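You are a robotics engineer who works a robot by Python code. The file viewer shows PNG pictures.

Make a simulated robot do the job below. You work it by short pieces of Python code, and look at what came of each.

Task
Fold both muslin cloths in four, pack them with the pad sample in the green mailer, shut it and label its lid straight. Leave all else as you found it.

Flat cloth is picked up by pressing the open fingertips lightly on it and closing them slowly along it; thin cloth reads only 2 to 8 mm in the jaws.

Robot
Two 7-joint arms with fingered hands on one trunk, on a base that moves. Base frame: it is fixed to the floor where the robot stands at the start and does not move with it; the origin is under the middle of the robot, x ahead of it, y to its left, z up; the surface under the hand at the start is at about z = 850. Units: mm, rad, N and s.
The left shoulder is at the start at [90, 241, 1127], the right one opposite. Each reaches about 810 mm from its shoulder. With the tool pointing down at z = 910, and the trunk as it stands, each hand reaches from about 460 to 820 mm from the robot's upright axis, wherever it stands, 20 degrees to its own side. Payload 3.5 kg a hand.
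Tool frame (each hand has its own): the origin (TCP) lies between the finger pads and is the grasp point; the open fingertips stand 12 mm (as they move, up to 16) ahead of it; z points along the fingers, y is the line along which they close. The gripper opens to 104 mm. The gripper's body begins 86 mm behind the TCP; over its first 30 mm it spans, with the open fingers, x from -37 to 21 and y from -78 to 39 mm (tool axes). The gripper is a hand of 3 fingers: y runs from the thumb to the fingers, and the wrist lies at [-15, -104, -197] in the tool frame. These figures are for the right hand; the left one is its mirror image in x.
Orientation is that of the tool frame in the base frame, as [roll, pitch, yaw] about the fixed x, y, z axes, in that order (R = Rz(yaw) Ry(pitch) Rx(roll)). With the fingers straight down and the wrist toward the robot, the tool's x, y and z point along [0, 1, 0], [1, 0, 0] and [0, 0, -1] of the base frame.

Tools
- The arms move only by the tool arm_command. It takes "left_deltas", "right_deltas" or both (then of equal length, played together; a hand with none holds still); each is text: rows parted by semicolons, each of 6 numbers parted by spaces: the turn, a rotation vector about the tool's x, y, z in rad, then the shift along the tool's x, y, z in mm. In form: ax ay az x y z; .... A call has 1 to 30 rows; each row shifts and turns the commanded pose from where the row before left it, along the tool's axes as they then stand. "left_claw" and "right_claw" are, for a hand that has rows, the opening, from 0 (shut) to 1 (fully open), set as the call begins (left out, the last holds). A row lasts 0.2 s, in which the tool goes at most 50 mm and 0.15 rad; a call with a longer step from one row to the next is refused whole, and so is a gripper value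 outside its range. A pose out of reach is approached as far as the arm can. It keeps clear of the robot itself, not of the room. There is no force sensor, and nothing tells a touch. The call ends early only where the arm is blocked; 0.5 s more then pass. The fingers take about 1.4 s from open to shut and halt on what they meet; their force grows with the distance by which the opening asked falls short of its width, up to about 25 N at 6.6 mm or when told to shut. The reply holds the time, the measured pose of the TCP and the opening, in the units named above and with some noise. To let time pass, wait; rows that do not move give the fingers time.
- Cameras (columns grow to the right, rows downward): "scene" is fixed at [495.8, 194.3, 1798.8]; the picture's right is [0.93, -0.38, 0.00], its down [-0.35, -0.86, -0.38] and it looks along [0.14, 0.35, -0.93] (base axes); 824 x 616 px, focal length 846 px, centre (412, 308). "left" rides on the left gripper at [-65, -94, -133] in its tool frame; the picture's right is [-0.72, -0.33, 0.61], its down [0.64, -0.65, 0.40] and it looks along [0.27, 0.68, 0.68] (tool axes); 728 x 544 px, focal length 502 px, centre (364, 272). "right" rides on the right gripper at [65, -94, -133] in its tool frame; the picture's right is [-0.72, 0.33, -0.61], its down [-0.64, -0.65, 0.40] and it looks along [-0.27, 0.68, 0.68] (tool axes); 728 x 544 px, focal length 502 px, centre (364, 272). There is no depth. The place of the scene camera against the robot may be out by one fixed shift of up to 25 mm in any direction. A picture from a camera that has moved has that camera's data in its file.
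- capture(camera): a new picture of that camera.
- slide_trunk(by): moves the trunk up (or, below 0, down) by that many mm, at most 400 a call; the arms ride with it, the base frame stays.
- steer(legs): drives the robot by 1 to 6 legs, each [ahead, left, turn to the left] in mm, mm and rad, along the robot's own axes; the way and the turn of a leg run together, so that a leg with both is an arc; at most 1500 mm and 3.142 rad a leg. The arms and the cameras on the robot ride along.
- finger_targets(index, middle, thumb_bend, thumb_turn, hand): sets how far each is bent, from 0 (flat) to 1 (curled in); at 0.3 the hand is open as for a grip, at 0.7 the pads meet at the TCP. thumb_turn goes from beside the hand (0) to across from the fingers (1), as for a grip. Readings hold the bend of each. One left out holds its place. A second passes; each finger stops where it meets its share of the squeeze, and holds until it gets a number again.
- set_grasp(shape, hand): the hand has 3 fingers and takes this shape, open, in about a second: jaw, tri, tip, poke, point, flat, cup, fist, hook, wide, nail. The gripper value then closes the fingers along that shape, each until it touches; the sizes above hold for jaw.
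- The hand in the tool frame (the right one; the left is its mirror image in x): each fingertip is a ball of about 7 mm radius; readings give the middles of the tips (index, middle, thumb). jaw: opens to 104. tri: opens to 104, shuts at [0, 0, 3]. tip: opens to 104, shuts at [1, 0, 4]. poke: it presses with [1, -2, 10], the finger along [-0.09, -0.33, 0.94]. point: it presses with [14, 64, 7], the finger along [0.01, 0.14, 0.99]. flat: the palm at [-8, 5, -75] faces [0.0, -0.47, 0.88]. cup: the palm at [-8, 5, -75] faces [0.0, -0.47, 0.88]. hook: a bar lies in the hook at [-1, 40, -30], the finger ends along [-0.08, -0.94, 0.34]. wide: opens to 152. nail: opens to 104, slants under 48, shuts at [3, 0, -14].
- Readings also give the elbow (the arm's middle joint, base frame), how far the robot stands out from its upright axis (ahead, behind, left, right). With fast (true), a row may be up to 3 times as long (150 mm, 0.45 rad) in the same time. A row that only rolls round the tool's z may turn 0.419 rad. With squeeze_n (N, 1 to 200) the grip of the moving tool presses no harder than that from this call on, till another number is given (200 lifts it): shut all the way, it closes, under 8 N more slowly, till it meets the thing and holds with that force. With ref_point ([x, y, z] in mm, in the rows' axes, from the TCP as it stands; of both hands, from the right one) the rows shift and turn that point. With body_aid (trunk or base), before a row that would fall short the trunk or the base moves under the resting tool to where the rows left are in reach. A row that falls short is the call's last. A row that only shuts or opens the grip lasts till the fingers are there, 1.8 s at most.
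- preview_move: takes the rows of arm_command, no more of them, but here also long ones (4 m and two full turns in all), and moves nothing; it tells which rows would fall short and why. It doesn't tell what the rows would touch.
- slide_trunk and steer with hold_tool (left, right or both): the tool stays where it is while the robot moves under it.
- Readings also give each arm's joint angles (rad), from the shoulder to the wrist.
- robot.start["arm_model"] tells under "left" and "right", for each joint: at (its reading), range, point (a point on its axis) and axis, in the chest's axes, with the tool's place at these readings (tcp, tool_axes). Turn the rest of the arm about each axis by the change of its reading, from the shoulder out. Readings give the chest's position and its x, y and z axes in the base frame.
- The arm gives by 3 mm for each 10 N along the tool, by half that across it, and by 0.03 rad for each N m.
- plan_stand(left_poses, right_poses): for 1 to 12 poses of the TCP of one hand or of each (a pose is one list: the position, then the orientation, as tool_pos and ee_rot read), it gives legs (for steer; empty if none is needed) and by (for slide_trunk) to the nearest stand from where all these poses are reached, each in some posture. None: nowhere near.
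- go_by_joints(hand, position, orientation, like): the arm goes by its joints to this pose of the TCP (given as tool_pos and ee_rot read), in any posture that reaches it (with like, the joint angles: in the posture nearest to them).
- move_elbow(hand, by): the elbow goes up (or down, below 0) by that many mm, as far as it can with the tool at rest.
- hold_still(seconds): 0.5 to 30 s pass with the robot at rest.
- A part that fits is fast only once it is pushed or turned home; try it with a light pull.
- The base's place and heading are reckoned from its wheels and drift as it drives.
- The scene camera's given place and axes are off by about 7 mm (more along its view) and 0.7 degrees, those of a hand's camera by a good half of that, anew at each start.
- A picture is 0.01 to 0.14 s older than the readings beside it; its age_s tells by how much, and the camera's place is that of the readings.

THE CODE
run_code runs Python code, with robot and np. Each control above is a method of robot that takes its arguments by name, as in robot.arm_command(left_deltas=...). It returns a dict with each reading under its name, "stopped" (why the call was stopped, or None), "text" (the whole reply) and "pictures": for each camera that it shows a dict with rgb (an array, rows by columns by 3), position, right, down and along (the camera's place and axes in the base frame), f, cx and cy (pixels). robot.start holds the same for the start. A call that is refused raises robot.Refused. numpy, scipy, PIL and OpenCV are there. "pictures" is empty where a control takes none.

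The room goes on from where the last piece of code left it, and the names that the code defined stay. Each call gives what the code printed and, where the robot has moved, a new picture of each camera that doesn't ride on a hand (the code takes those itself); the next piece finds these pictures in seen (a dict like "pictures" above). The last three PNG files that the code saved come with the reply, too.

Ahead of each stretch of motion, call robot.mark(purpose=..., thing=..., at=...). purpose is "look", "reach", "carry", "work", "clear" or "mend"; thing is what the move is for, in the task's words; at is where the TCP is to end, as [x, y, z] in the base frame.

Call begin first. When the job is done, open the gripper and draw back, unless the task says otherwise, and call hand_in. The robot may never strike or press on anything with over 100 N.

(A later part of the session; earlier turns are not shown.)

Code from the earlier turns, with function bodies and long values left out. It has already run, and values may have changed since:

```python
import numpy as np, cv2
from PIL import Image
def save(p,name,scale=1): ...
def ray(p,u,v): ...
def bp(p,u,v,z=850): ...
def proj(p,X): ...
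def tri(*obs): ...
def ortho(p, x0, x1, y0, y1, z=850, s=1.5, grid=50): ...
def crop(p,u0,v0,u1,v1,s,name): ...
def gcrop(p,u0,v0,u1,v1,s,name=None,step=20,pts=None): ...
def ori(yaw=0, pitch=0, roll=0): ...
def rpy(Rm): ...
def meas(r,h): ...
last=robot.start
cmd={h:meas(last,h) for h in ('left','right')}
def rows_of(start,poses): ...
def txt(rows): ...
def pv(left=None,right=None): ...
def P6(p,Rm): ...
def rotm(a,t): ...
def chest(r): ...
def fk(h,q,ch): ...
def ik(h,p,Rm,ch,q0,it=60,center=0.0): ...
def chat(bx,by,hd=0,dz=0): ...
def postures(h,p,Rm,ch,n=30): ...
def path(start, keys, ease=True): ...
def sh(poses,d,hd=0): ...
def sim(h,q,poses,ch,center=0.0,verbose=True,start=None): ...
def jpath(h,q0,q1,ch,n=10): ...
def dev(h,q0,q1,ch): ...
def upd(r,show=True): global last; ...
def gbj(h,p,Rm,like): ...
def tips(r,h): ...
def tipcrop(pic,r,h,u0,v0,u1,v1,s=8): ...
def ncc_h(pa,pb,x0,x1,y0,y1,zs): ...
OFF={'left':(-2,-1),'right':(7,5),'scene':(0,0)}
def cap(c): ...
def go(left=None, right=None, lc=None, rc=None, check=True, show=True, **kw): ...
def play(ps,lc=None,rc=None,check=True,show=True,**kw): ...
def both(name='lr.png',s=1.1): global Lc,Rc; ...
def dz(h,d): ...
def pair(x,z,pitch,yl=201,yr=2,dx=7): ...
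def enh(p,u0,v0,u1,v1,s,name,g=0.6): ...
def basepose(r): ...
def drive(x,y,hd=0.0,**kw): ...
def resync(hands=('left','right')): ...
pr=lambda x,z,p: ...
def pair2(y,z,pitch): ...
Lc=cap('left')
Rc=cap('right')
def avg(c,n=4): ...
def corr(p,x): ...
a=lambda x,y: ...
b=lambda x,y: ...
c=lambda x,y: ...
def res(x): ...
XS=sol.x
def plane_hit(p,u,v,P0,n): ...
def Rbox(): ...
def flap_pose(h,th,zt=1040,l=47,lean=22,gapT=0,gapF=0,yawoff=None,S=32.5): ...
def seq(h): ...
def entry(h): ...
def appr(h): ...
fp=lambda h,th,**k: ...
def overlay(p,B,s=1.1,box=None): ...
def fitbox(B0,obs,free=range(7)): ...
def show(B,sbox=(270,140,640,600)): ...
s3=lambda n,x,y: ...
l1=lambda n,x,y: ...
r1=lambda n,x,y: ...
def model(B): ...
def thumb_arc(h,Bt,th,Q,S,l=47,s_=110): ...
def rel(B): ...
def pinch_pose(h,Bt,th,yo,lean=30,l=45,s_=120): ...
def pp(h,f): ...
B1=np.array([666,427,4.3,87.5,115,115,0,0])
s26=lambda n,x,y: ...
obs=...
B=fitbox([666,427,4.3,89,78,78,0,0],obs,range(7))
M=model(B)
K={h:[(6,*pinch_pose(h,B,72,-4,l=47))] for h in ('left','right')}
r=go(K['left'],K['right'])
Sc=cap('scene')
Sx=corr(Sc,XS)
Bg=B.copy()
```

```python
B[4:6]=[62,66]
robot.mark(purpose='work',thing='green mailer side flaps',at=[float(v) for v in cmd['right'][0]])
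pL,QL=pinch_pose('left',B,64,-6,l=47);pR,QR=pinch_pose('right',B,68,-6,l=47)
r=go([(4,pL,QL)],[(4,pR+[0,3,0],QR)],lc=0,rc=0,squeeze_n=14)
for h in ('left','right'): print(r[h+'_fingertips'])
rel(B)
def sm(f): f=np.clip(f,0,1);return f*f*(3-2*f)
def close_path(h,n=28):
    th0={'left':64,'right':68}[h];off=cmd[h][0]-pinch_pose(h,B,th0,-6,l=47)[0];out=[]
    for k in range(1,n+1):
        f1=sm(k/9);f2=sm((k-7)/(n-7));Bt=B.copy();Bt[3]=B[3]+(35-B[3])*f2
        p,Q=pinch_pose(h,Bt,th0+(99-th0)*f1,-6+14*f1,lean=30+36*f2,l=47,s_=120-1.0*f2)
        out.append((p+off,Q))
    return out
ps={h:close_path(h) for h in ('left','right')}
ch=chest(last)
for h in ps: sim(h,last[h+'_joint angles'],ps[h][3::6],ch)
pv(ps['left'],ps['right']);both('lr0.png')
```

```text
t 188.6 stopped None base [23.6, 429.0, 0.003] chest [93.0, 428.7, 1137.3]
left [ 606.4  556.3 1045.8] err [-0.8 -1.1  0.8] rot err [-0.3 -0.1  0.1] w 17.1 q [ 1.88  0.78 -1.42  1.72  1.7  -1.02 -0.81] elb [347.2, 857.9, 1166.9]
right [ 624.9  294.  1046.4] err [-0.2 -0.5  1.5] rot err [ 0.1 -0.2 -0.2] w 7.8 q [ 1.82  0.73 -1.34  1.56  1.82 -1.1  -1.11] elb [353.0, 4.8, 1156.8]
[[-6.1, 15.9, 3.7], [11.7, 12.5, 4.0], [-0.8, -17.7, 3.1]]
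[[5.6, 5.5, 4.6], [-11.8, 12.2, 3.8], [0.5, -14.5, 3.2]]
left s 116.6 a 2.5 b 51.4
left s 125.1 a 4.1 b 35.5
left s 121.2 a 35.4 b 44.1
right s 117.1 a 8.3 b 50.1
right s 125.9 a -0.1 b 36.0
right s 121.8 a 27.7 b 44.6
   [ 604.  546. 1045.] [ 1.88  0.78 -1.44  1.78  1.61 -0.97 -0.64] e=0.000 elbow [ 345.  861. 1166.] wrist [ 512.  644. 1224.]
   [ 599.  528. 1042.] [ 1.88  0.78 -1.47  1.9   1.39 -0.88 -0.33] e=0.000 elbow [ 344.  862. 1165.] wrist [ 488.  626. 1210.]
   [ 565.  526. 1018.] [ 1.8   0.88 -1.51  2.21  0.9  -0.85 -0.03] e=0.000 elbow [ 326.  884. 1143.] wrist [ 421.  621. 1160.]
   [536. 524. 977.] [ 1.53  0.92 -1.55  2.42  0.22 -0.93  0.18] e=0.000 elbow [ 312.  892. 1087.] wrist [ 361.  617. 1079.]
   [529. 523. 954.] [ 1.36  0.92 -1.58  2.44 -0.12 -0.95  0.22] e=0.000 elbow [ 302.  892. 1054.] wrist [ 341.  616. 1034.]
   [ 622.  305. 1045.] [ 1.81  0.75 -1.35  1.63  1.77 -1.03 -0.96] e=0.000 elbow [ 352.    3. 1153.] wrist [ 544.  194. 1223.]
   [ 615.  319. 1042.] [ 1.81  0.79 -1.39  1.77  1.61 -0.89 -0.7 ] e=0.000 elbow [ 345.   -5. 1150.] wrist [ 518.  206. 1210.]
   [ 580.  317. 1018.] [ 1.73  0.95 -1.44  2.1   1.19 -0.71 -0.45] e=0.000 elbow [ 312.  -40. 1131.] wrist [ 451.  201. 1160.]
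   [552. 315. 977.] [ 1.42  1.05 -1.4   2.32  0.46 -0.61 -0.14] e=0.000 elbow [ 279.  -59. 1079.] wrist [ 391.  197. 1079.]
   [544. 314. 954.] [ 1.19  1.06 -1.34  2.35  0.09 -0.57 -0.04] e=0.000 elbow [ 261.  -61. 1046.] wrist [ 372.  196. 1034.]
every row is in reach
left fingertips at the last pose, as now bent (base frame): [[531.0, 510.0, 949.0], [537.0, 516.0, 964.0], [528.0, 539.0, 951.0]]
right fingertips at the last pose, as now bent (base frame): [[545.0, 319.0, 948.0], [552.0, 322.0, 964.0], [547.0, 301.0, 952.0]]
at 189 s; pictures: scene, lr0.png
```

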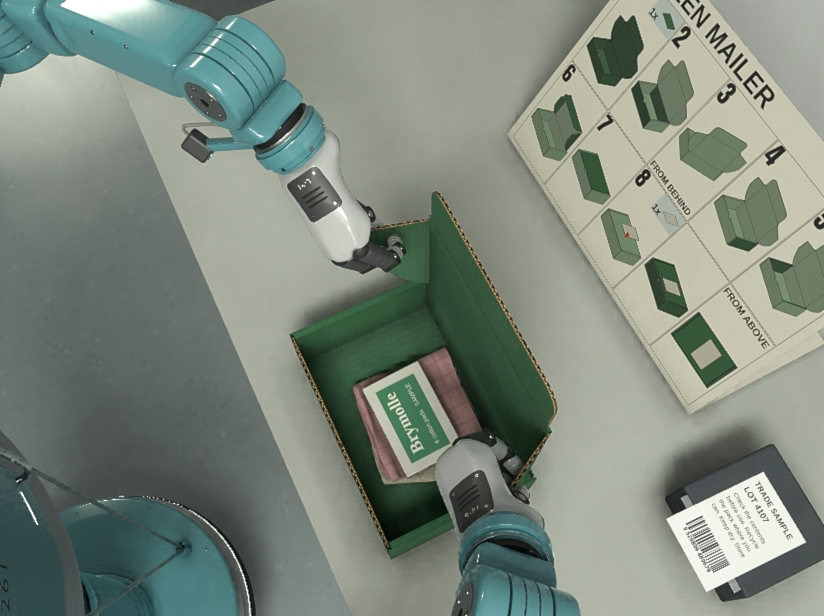

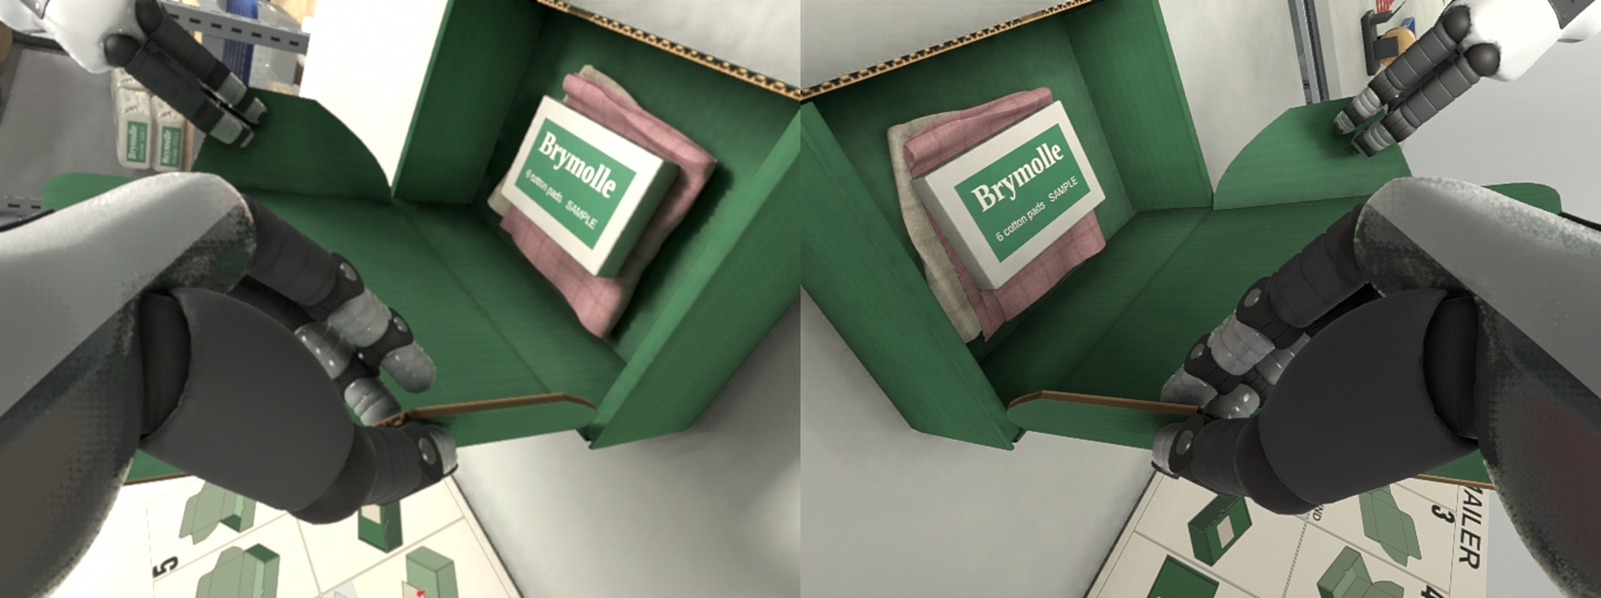

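```python
import inspect
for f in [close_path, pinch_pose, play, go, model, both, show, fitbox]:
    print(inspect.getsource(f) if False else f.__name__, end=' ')
print()
both('lr.png')
print({k:v for k,v in last.items() if k not in ('pictures','text')})
print(B)
print(cmd)
```

```text
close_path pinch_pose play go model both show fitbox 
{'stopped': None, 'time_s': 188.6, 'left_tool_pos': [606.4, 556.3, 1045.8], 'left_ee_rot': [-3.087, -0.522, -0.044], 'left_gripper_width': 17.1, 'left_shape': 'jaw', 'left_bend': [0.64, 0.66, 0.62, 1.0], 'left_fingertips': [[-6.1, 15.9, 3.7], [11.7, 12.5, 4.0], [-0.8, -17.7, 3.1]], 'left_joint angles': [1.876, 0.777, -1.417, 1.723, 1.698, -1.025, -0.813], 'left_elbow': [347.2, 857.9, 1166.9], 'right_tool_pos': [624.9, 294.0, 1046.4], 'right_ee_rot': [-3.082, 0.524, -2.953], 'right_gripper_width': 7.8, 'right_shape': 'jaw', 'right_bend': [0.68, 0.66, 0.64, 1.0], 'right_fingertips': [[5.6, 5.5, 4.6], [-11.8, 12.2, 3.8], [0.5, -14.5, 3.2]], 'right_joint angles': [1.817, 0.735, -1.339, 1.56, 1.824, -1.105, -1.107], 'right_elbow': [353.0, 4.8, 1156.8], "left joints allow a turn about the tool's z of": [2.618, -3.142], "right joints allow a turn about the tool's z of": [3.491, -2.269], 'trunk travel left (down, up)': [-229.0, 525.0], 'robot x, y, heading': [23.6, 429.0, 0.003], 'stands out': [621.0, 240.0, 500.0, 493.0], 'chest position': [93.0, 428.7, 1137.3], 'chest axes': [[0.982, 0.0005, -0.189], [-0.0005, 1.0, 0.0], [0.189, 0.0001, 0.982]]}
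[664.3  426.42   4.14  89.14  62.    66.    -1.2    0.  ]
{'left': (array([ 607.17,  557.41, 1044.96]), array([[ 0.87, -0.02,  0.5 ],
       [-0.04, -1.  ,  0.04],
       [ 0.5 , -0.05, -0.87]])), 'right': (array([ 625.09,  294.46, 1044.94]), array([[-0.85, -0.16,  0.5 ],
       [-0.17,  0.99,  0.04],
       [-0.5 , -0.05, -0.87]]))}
at 189 s; pictures: lr.png
```

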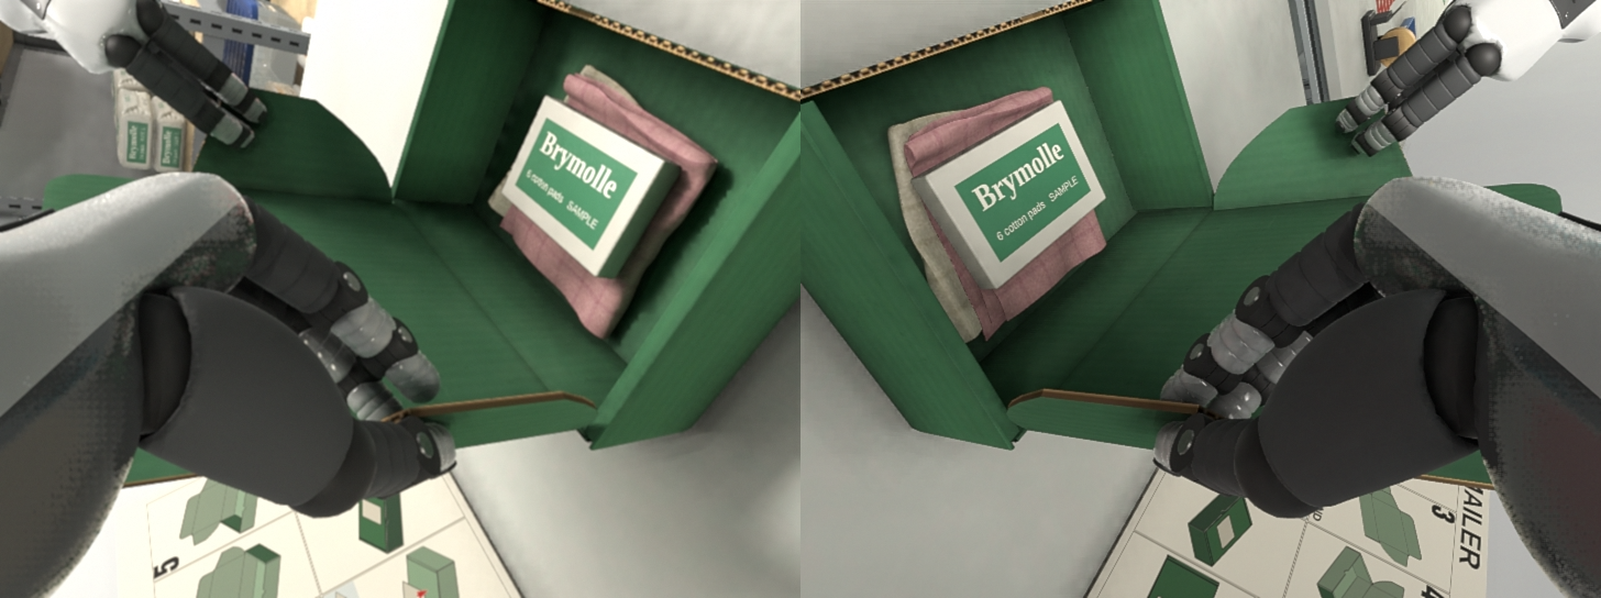

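```python
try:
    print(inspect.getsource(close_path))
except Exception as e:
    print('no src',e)
for h in ['left','right']:
    print(h)
    for i,(p,R) in enumerate(ps[h]):
        if i%3==0 or i==len(ps[h])-1: print(i,np.round(p,1),np.round(R[:,2],2),np.round(R[:,1],2))
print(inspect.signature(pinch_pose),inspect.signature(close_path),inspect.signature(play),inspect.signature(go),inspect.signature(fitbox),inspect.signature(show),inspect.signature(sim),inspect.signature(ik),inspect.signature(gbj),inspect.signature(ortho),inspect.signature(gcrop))
m=model(B)
for k,v in m.items(): print(k,np.round(v,2))
```

```text
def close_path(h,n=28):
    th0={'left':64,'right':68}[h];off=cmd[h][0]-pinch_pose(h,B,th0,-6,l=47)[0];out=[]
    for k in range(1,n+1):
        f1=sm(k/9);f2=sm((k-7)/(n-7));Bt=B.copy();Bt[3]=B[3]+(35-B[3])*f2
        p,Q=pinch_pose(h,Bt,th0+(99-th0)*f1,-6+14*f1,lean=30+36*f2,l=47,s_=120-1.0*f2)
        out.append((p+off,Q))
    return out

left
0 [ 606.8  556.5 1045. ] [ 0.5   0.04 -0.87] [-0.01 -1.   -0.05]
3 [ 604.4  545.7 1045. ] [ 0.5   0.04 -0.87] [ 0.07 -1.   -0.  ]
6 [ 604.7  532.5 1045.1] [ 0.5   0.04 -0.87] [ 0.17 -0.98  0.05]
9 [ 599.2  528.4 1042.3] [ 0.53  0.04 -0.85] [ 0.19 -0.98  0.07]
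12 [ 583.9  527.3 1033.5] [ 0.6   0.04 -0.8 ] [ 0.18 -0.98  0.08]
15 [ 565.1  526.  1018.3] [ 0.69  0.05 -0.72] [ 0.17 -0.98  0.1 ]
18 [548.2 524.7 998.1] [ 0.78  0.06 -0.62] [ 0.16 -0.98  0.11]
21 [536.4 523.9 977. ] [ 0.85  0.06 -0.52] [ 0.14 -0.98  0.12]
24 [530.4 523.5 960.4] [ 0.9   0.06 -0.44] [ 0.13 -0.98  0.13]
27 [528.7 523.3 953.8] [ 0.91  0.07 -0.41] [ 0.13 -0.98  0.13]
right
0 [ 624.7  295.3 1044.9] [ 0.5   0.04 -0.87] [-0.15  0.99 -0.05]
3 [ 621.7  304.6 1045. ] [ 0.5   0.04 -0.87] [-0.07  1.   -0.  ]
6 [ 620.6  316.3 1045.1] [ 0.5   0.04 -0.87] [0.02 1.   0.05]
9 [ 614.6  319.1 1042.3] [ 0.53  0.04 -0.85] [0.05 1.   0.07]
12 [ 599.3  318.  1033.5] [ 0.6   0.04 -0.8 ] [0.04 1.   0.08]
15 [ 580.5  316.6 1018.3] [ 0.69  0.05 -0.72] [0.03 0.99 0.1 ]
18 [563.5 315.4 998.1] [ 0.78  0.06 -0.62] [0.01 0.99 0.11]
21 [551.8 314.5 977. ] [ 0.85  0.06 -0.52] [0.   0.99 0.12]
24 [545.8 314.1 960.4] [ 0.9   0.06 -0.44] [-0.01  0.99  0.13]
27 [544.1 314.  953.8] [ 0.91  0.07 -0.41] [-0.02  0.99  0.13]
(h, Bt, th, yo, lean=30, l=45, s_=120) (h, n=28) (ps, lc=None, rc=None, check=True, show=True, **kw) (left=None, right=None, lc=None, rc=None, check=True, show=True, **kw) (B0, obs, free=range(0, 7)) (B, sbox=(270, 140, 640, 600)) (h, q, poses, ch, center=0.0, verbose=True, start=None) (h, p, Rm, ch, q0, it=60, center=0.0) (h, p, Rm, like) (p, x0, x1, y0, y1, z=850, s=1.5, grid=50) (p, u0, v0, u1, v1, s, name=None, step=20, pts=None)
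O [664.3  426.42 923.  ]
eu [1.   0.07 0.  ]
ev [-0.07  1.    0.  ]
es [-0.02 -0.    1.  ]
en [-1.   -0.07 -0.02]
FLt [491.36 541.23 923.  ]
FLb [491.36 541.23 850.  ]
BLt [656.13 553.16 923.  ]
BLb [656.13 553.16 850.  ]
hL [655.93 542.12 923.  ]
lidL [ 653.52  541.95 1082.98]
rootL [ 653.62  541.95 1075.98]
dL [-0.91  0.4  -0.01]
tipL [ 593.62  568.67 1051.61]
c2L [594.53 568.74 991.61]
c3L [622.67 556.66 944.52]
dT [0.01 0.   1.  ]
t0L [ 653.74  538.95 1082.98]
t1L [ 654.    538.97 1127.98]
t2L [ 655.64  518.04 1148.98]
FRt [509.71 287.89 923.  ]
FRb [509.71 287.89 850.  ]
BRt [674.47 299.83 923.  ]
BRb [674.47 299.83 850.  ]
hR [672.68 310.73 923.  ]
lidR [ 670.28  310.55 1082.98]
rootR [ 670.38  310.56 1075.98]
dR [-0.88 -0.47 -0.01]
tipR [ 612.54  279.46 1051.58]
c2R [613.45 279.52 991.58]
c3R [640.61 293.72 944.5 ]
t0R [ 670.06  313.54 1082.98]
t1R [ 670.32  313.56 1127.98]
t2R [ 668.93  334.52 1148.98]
at 189 s; pictures: none, as the robot has not moved
```

```python
robot.mark(purpose='work',thing='mailer lid: hold side flaps in and lower the lid',at=[544,314,954])
r=play({h:ps[h][:15] for h in ps},lc=0,rc=0,squeeze_n=16)
both('lr.png')
print(r['left_gripper_width'],r['right_gripper_width'],r['left_fingertips'],r['right_fingertips'])
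```

```text
t 192.6 stopped None base [23.6, 429.0, 0.003] chest [93.7, 427.3, 1134.3]
left [ 570.2  524.9 1024.9] err [-1.2 -1.5  0.9] rot err [-0.1 -0.   0. ] w 1.6 q [ 1.84  0.87 -1.51  2.16  1.01 -0.85 -0.08] elb [327.0, 880.9, 1150.2]
right [ 586.1  317.  1026. ] err [-0.6 -0.1  2. ] rot err [-0.1 -0.2 -0.2] w 0.0 q [ 1.77  0.92 -1.44  2.04  1.29 -0.74 -0.49] elb [322.0, -32.9, 1140.1]
1.6 0.0 [[-3.6, 4.3, 2.9], [10.6, 3.8, 3.9], [0.8, -8.5, 2.6]] [[1.9, 1.8, 3.2], [-10.3, 5.6, 3.3], [-0.6, -10.2, 2.3]]
at 193 s; pictures: scene, lr.png
```

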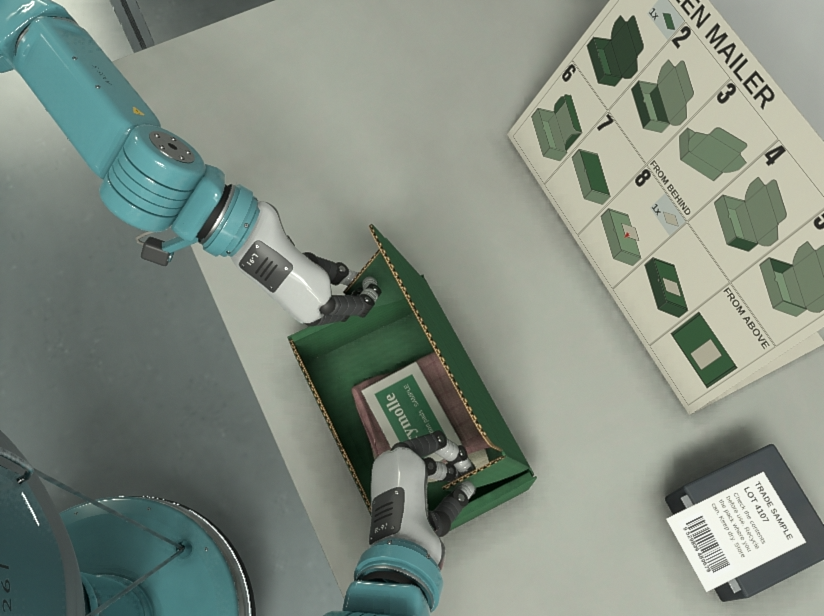

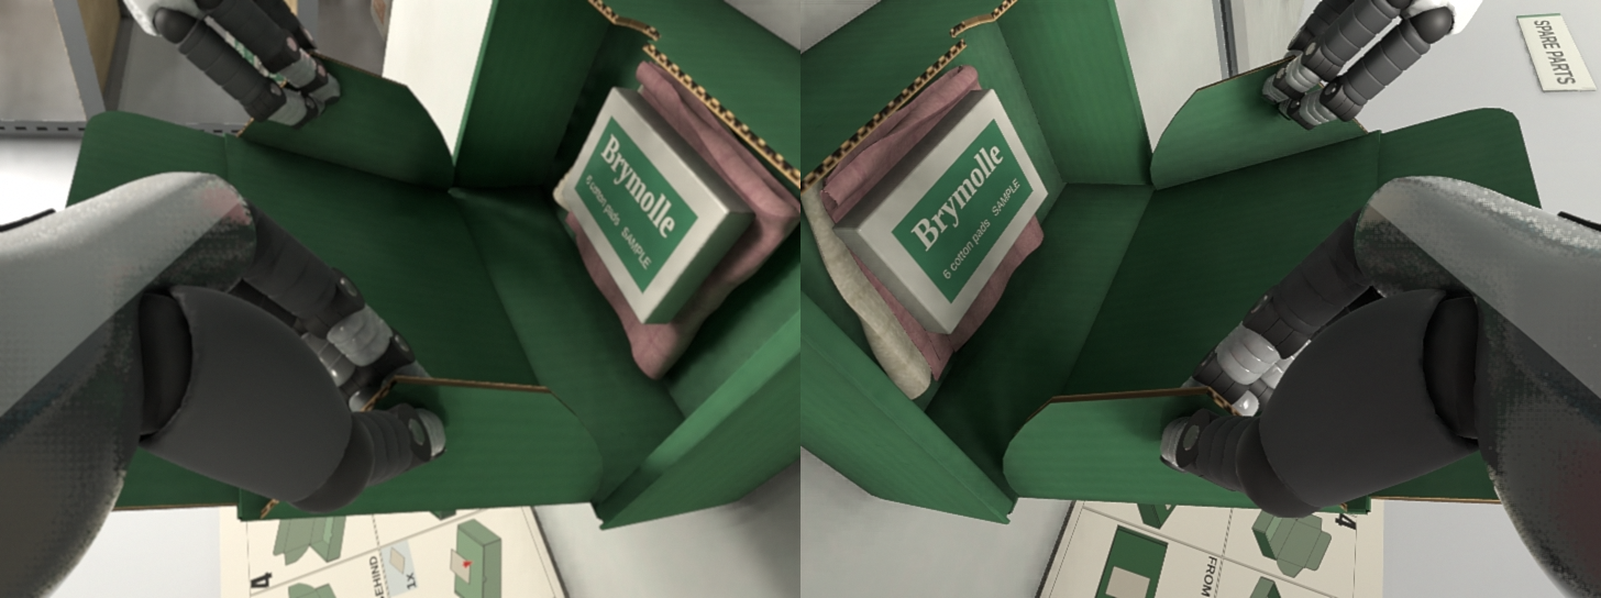

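```python
Sc=cap('scene'); Sx=corr(Sc,XS)
f2=sm((15-7)/21); Bt=B.copy(); Bt[3]=B[3]+(35-B[3])*f2; Bt[4]=Bt[5]=99
print(Bt); show(Bt)
```

```text
[664.3  426.42   4.14  71.55  99.    99.    -1.2    0.  ]
at 193 s; pictures: lr.png, a.png
```

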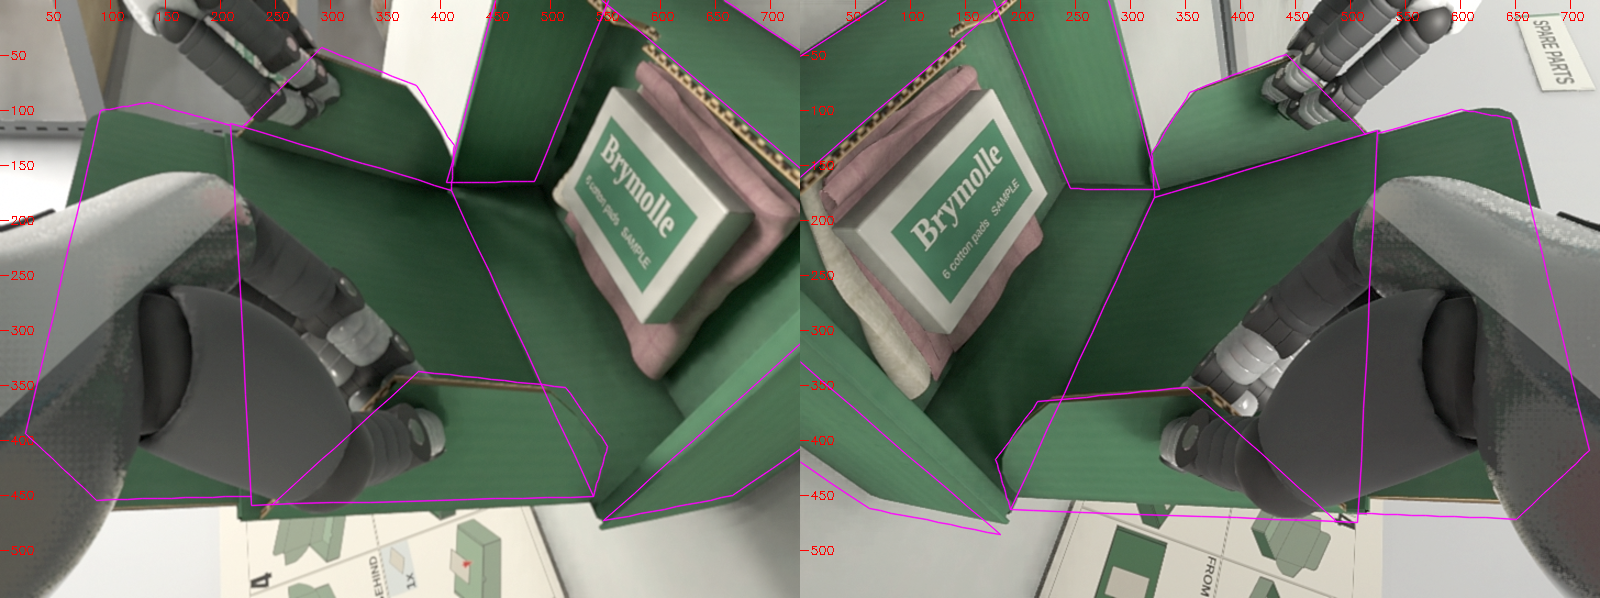

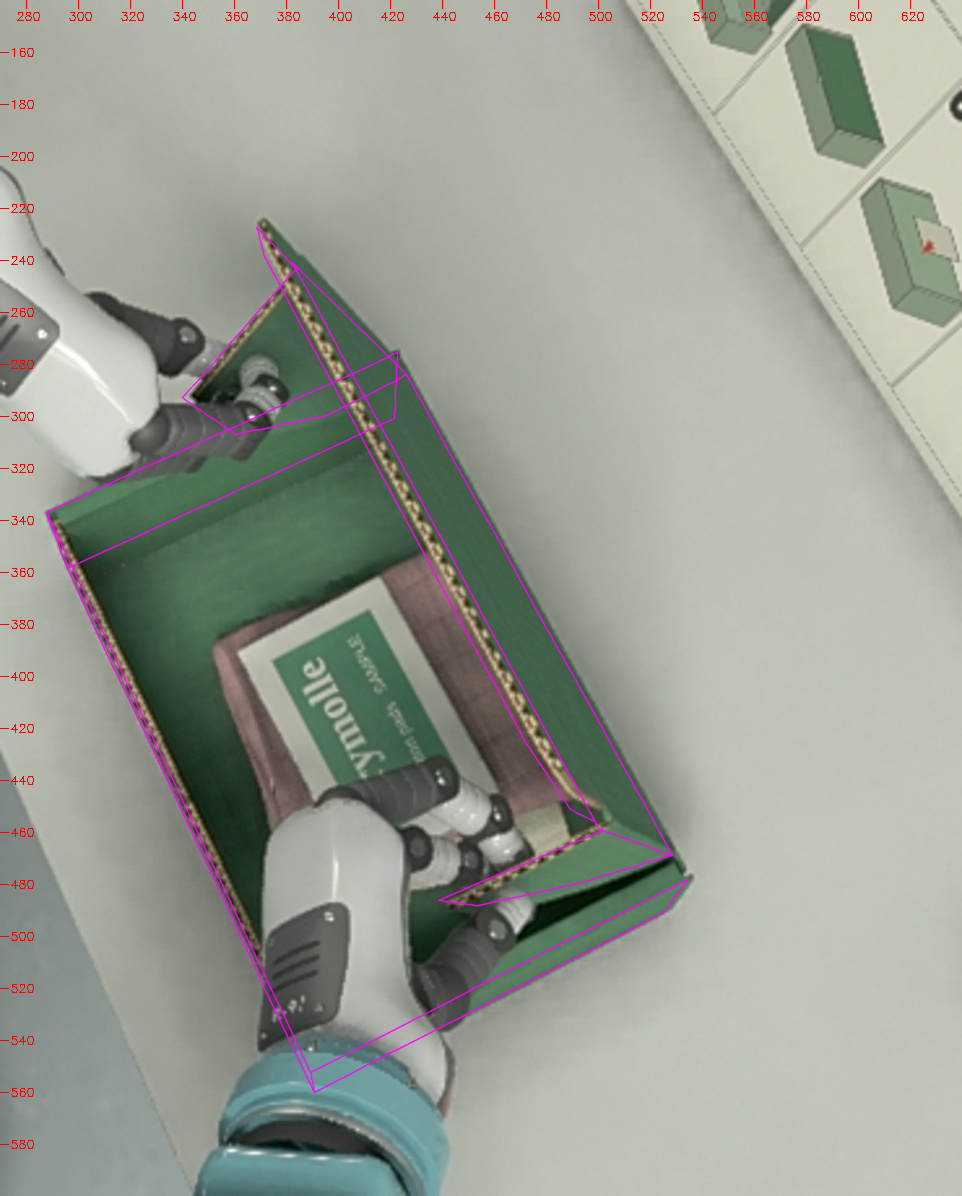

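```python
r=play({h:ps[h][15:] for h in ps})
Sc=cap('scene'); Sx=corr(Sc,XS)
Bt=B.copy(); Bt[3]=35; Bt[4]=Bt[5]=99
show(Bt)
```

```text
t 195.5 stopped None base [23.6, 429.0, 0.003] chest [93.8, 428.3, 1135.2]
left [525.7 523.4 954.7] err [-3.   0.1  0.9] rot err [0.1 0.2 0.1] w 1.5 q [ 1.37  0.92 -1.58  2.44 -0.1  -0.96  0.21] elb [304.4, 891.9, 1056.9]
right [542.7 313.9 956.2] err [-1.4 -0.1  2.4] rot err [ 0.1 -0.4 -0.3] w 0.0 q [ 1.17  1.06 -1.31  2.36  0.1  -0.58 -0.06] elb [261.0, -58.6, 1044.0]
at 195 s; pictures: scene, lr.png, a.png
```

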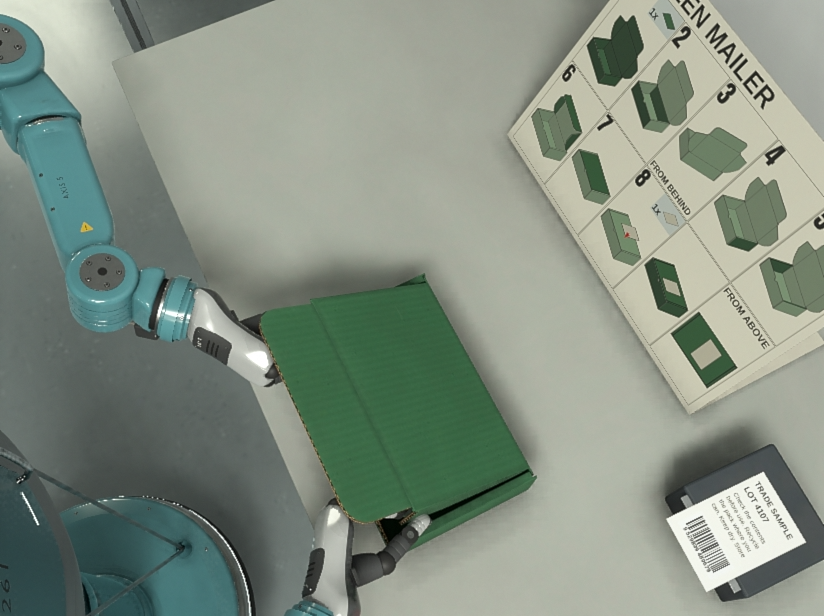

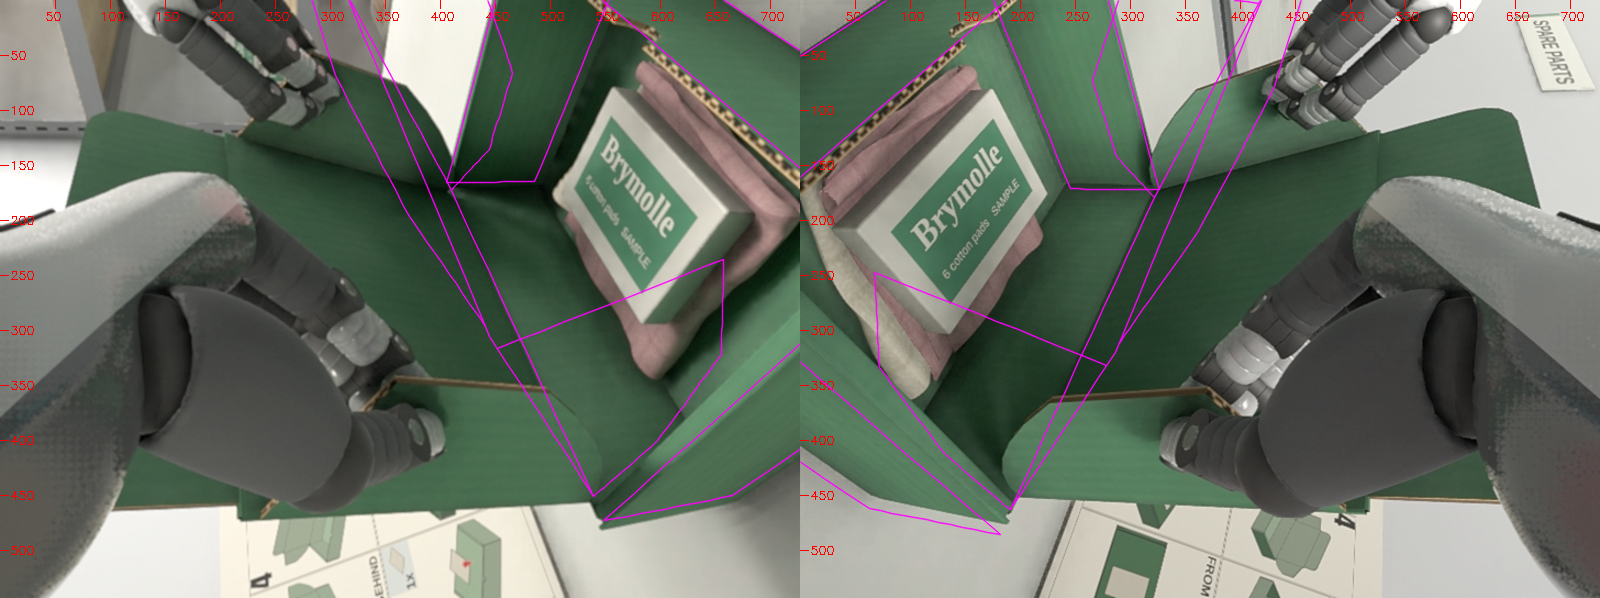

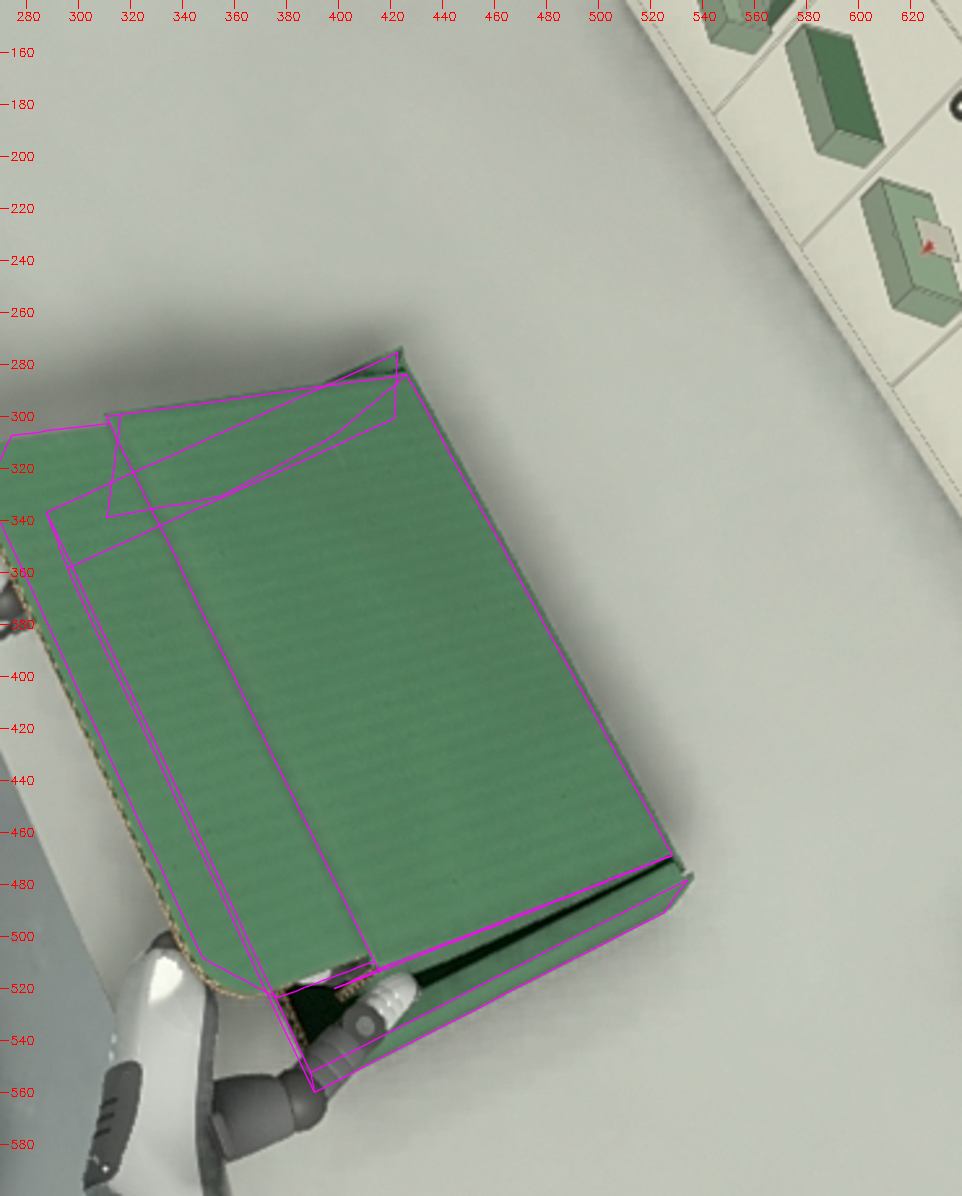

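```python
both('lr.png'); show(Bt,sbox=(230,240,580,600))
```

```text
at 195 s; pictures: lr.png, a.png
```

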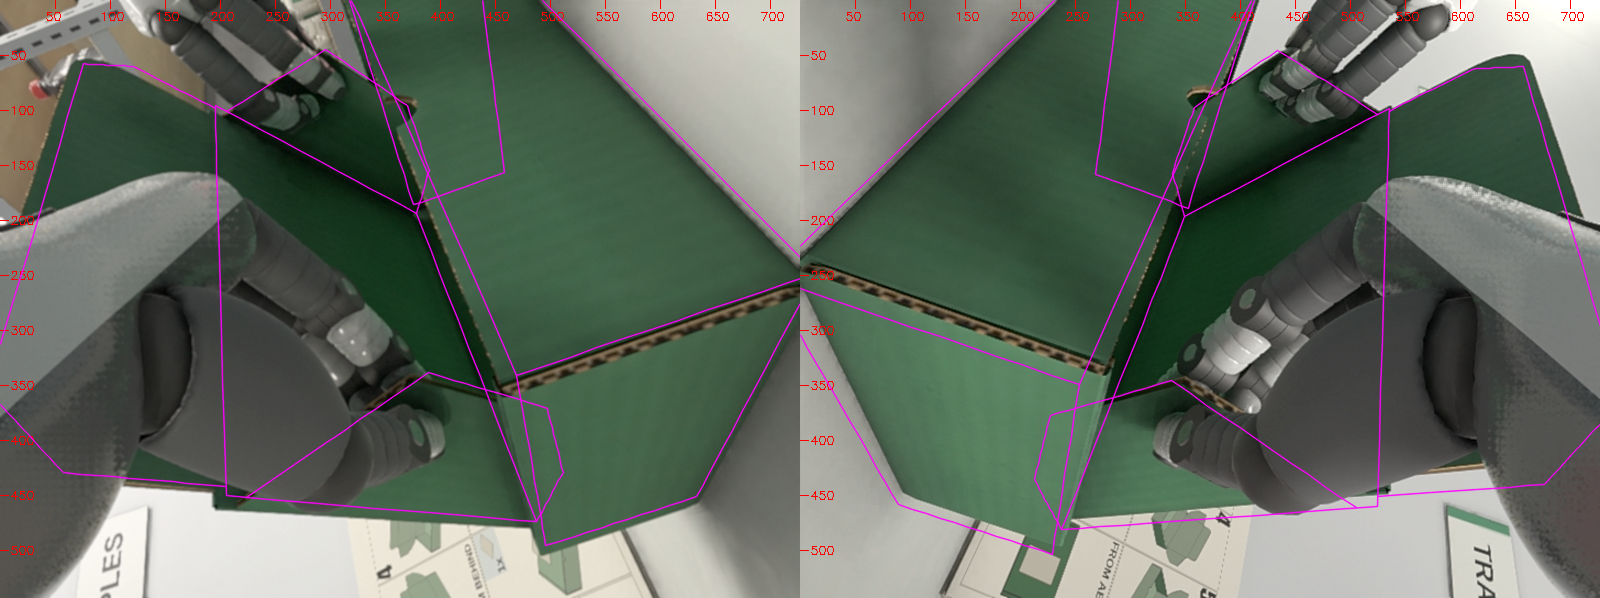

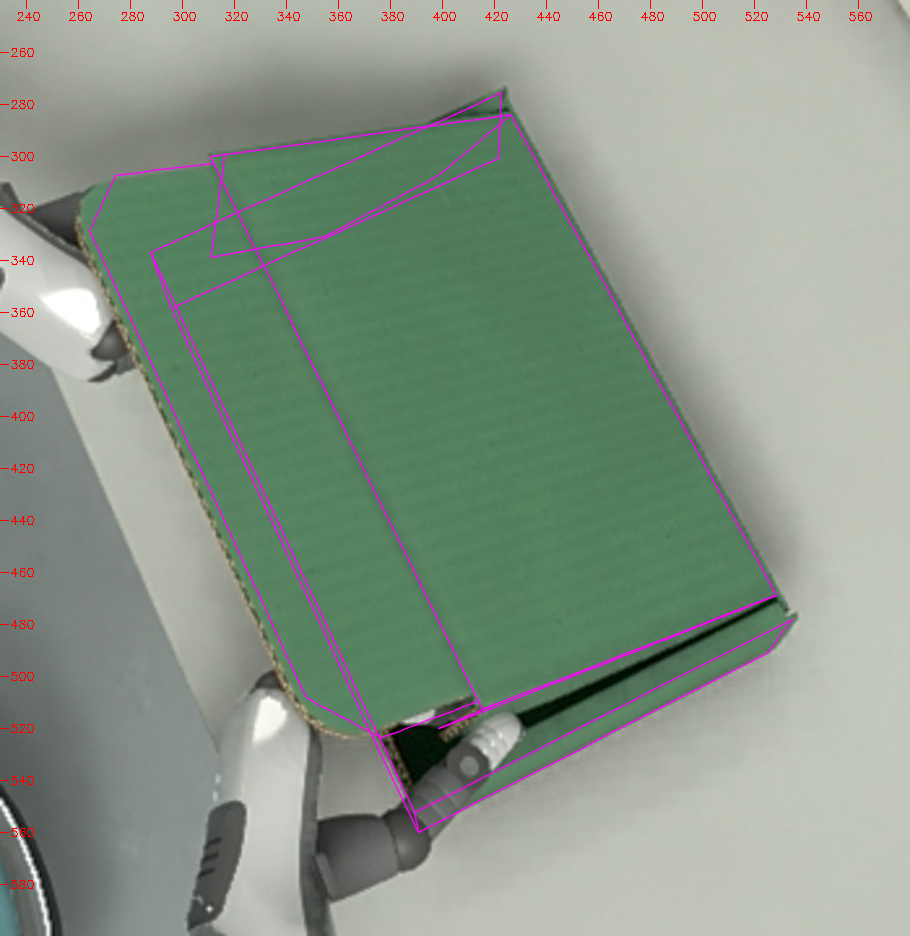

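```python
print(OFF)
La=avg('left');Ra=avg('right')
a=gcrop(La,300,0,560,400,3);b=gcrop(Ra,220,0,480,400,3)
Image.fromarray(np.hstack([a,b])).save('a.png')
print(La['position'],Ra['position'])
```

```text
{'left': (-2, -1), 'right': (7, 5), 'scene': (0, 0)}
[368.  596.6 937.2] [397.9 218.9 937.4]
at 195 s; pictures: a.png
```

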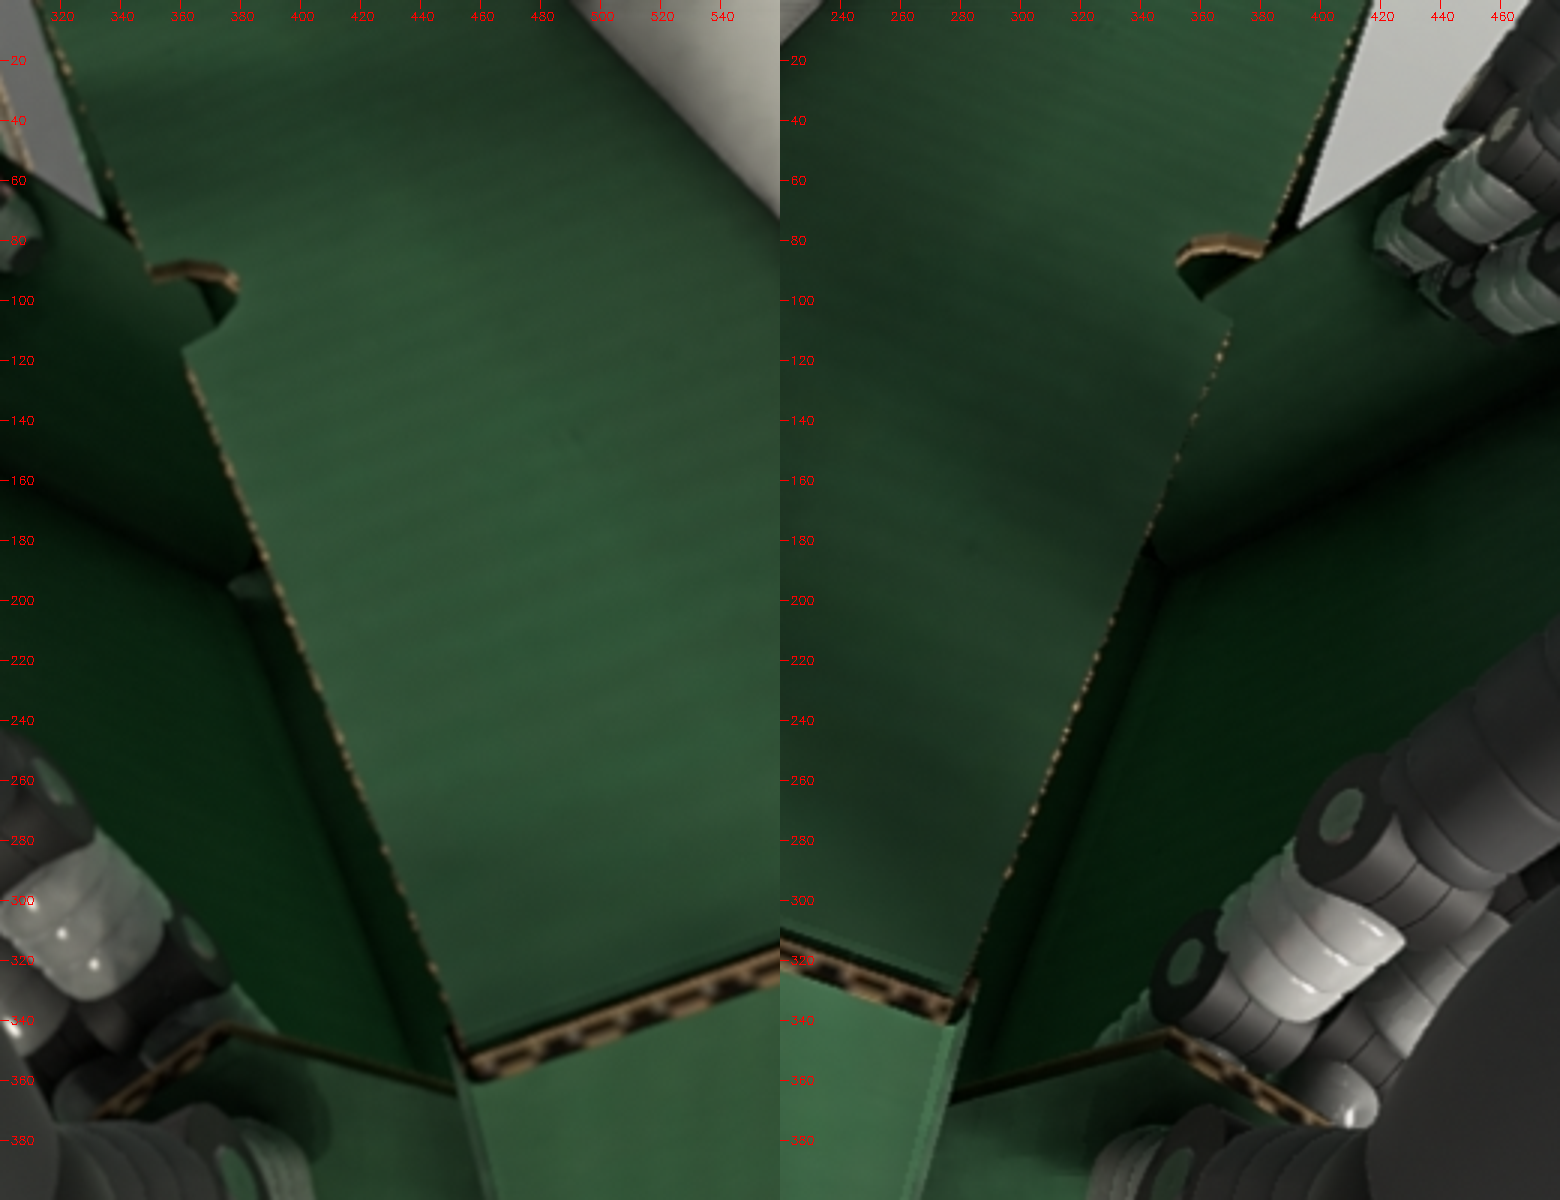

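```python
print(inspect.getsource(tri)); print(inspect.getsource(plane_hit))
M=model(Bt)
def uvz(X,M=M): d=np.array(X)-M['O'];return np.round([d@M['eu'],d@M['ev'],X[2]],1)
for n,l,r_ in [('notchR',(350,90),(371,106)),('notchL',(361,116),(382,82)),('notchbottom',(380,97),(352,88))]:
    X=tri([(La,*l),(Ra,*r_)]); 
    X=X[0] if isinstance(X,tuple) else X
    print(n,np.round(X,1),uvz(X))
for p,pts in [(La,[(455,352),(316,5),(728,262),(700,215),(520,25)]),(Ra,[(282,332),(411,5),(0,242),(30,195),(220,20)])]:
    for u,v in pts:
        d=ray(p,u,v);t=((M['O']-164.2*M['eu']-p['position'])@M['eu'])/(d@M['eu']);print(p['name'],u,v,uvz(p['position']+t*d))
```

```text
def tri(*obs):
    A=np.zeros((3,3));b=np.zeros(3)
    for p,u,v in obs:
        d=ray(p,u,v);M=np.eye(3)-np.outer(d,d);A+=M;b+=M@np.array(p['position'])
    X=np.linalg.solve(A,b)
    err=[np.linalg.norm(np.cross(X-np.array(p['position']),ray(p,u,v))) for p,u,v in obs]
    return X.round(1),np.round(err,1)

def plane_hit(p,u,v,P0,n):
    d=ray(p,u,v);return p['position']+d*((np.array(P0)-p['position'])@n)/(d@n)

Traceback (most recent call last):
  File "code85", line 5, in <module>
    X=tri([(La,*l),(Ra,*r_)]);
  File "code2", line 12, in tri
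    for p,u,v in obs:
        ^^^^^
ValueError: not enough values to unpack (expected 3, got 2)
at 195 s; pictures: none, as the robot has not moved
```

```python
for n,l,r_ in [('notchR',(350,90),(371,106)),('notchL',(361,116),(382,82)),('notchbottom',(380,97),(352,88))]:
    X,e=tri((La,*l),(Ra,*r_)); print(n,X,e,uvz(X))
for p,pts in [(La,[(455,352),(316,5),(728,262),(700,215),(520,25)]),(Ra,[(282,332),(411,5),(0,242),(30,195),(220,20)])]:
    for u,v in pts:
        print(p['name'],u,v,uvz(plane_hit(p,u,v,M['O']-164.2*M['eu'],M['eu'])))
# tuck edge in the scene picture, on the lid plane
for u,v in [(260.5,332),(338,502),(300,417)]:
    X=plane_hit(Sx,u,v,M['O'],M['en']);print('tuck edge s',((X-M['O'])@M['es']).round(1),uvz(X))
for u,v in [(313,303),(412,508)]:
    X=plane_hit(Sx,u,v,M['O'],M['en']);print('crease s',((X-M['O'])@M['es']).round(1),uvz(X))
for h in ['left','right']: print(h,[uvz(t) for t in tips(last,h)])
```

```text
notchR [501.3 408.2 926.3] [0.3 0.3] [-163.9   -6.4  926.3]
notchL [500.1 428.7 926.4] [0.2 0.2] [-163.6   14.1  926.4]
notchbottom [502.3 418.5 915.7] [0.3 0.3] [-162.2    3.8  915.7]
left 455 352 [-164.2  128.6  927.7]
left 316 5 [-164.2  -97.3  925.9]
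left 728 262 [-164.2  129.3  855.4]
left 700 215 [-164.2  113.3  851.8]
left 520 25 [-164.2   -7.2  849.4]
right 282 332 [-164.2 -119.6  927.8]
right 411 5 [-164.2   95.5  924.4]
right 0 242 [-164.2 -121.6  853.6]
right 30 195 [-164.2 -104.8  850.1]
right 220 20 [-164.2   13.5  853.2]
tuck edge s 230.7 [-189.    89.9 1055.3]
tuck edge s 231.4 [-189.6  -83.8 1055.8]
tuck edge s 230.4 [-188.7   -0.5 1055.1]
crease s 159.1 [-130.4  112.5 1014.3]
crease s 161.2 [-132.  -111.  1015.4]
left [array([-129.8,  102. ,  950.8]), array([-123.2,  104.4,  963.2]), array([-129. ,  115.3,  953.3])]
right [array([-128.3, -100.9,  946.8]), array([-121.6,  -99.5,  965. ]), array([-127.4, -111.9,  952.8])]
at 195 s; pictures: none, as the robot has not moved
```

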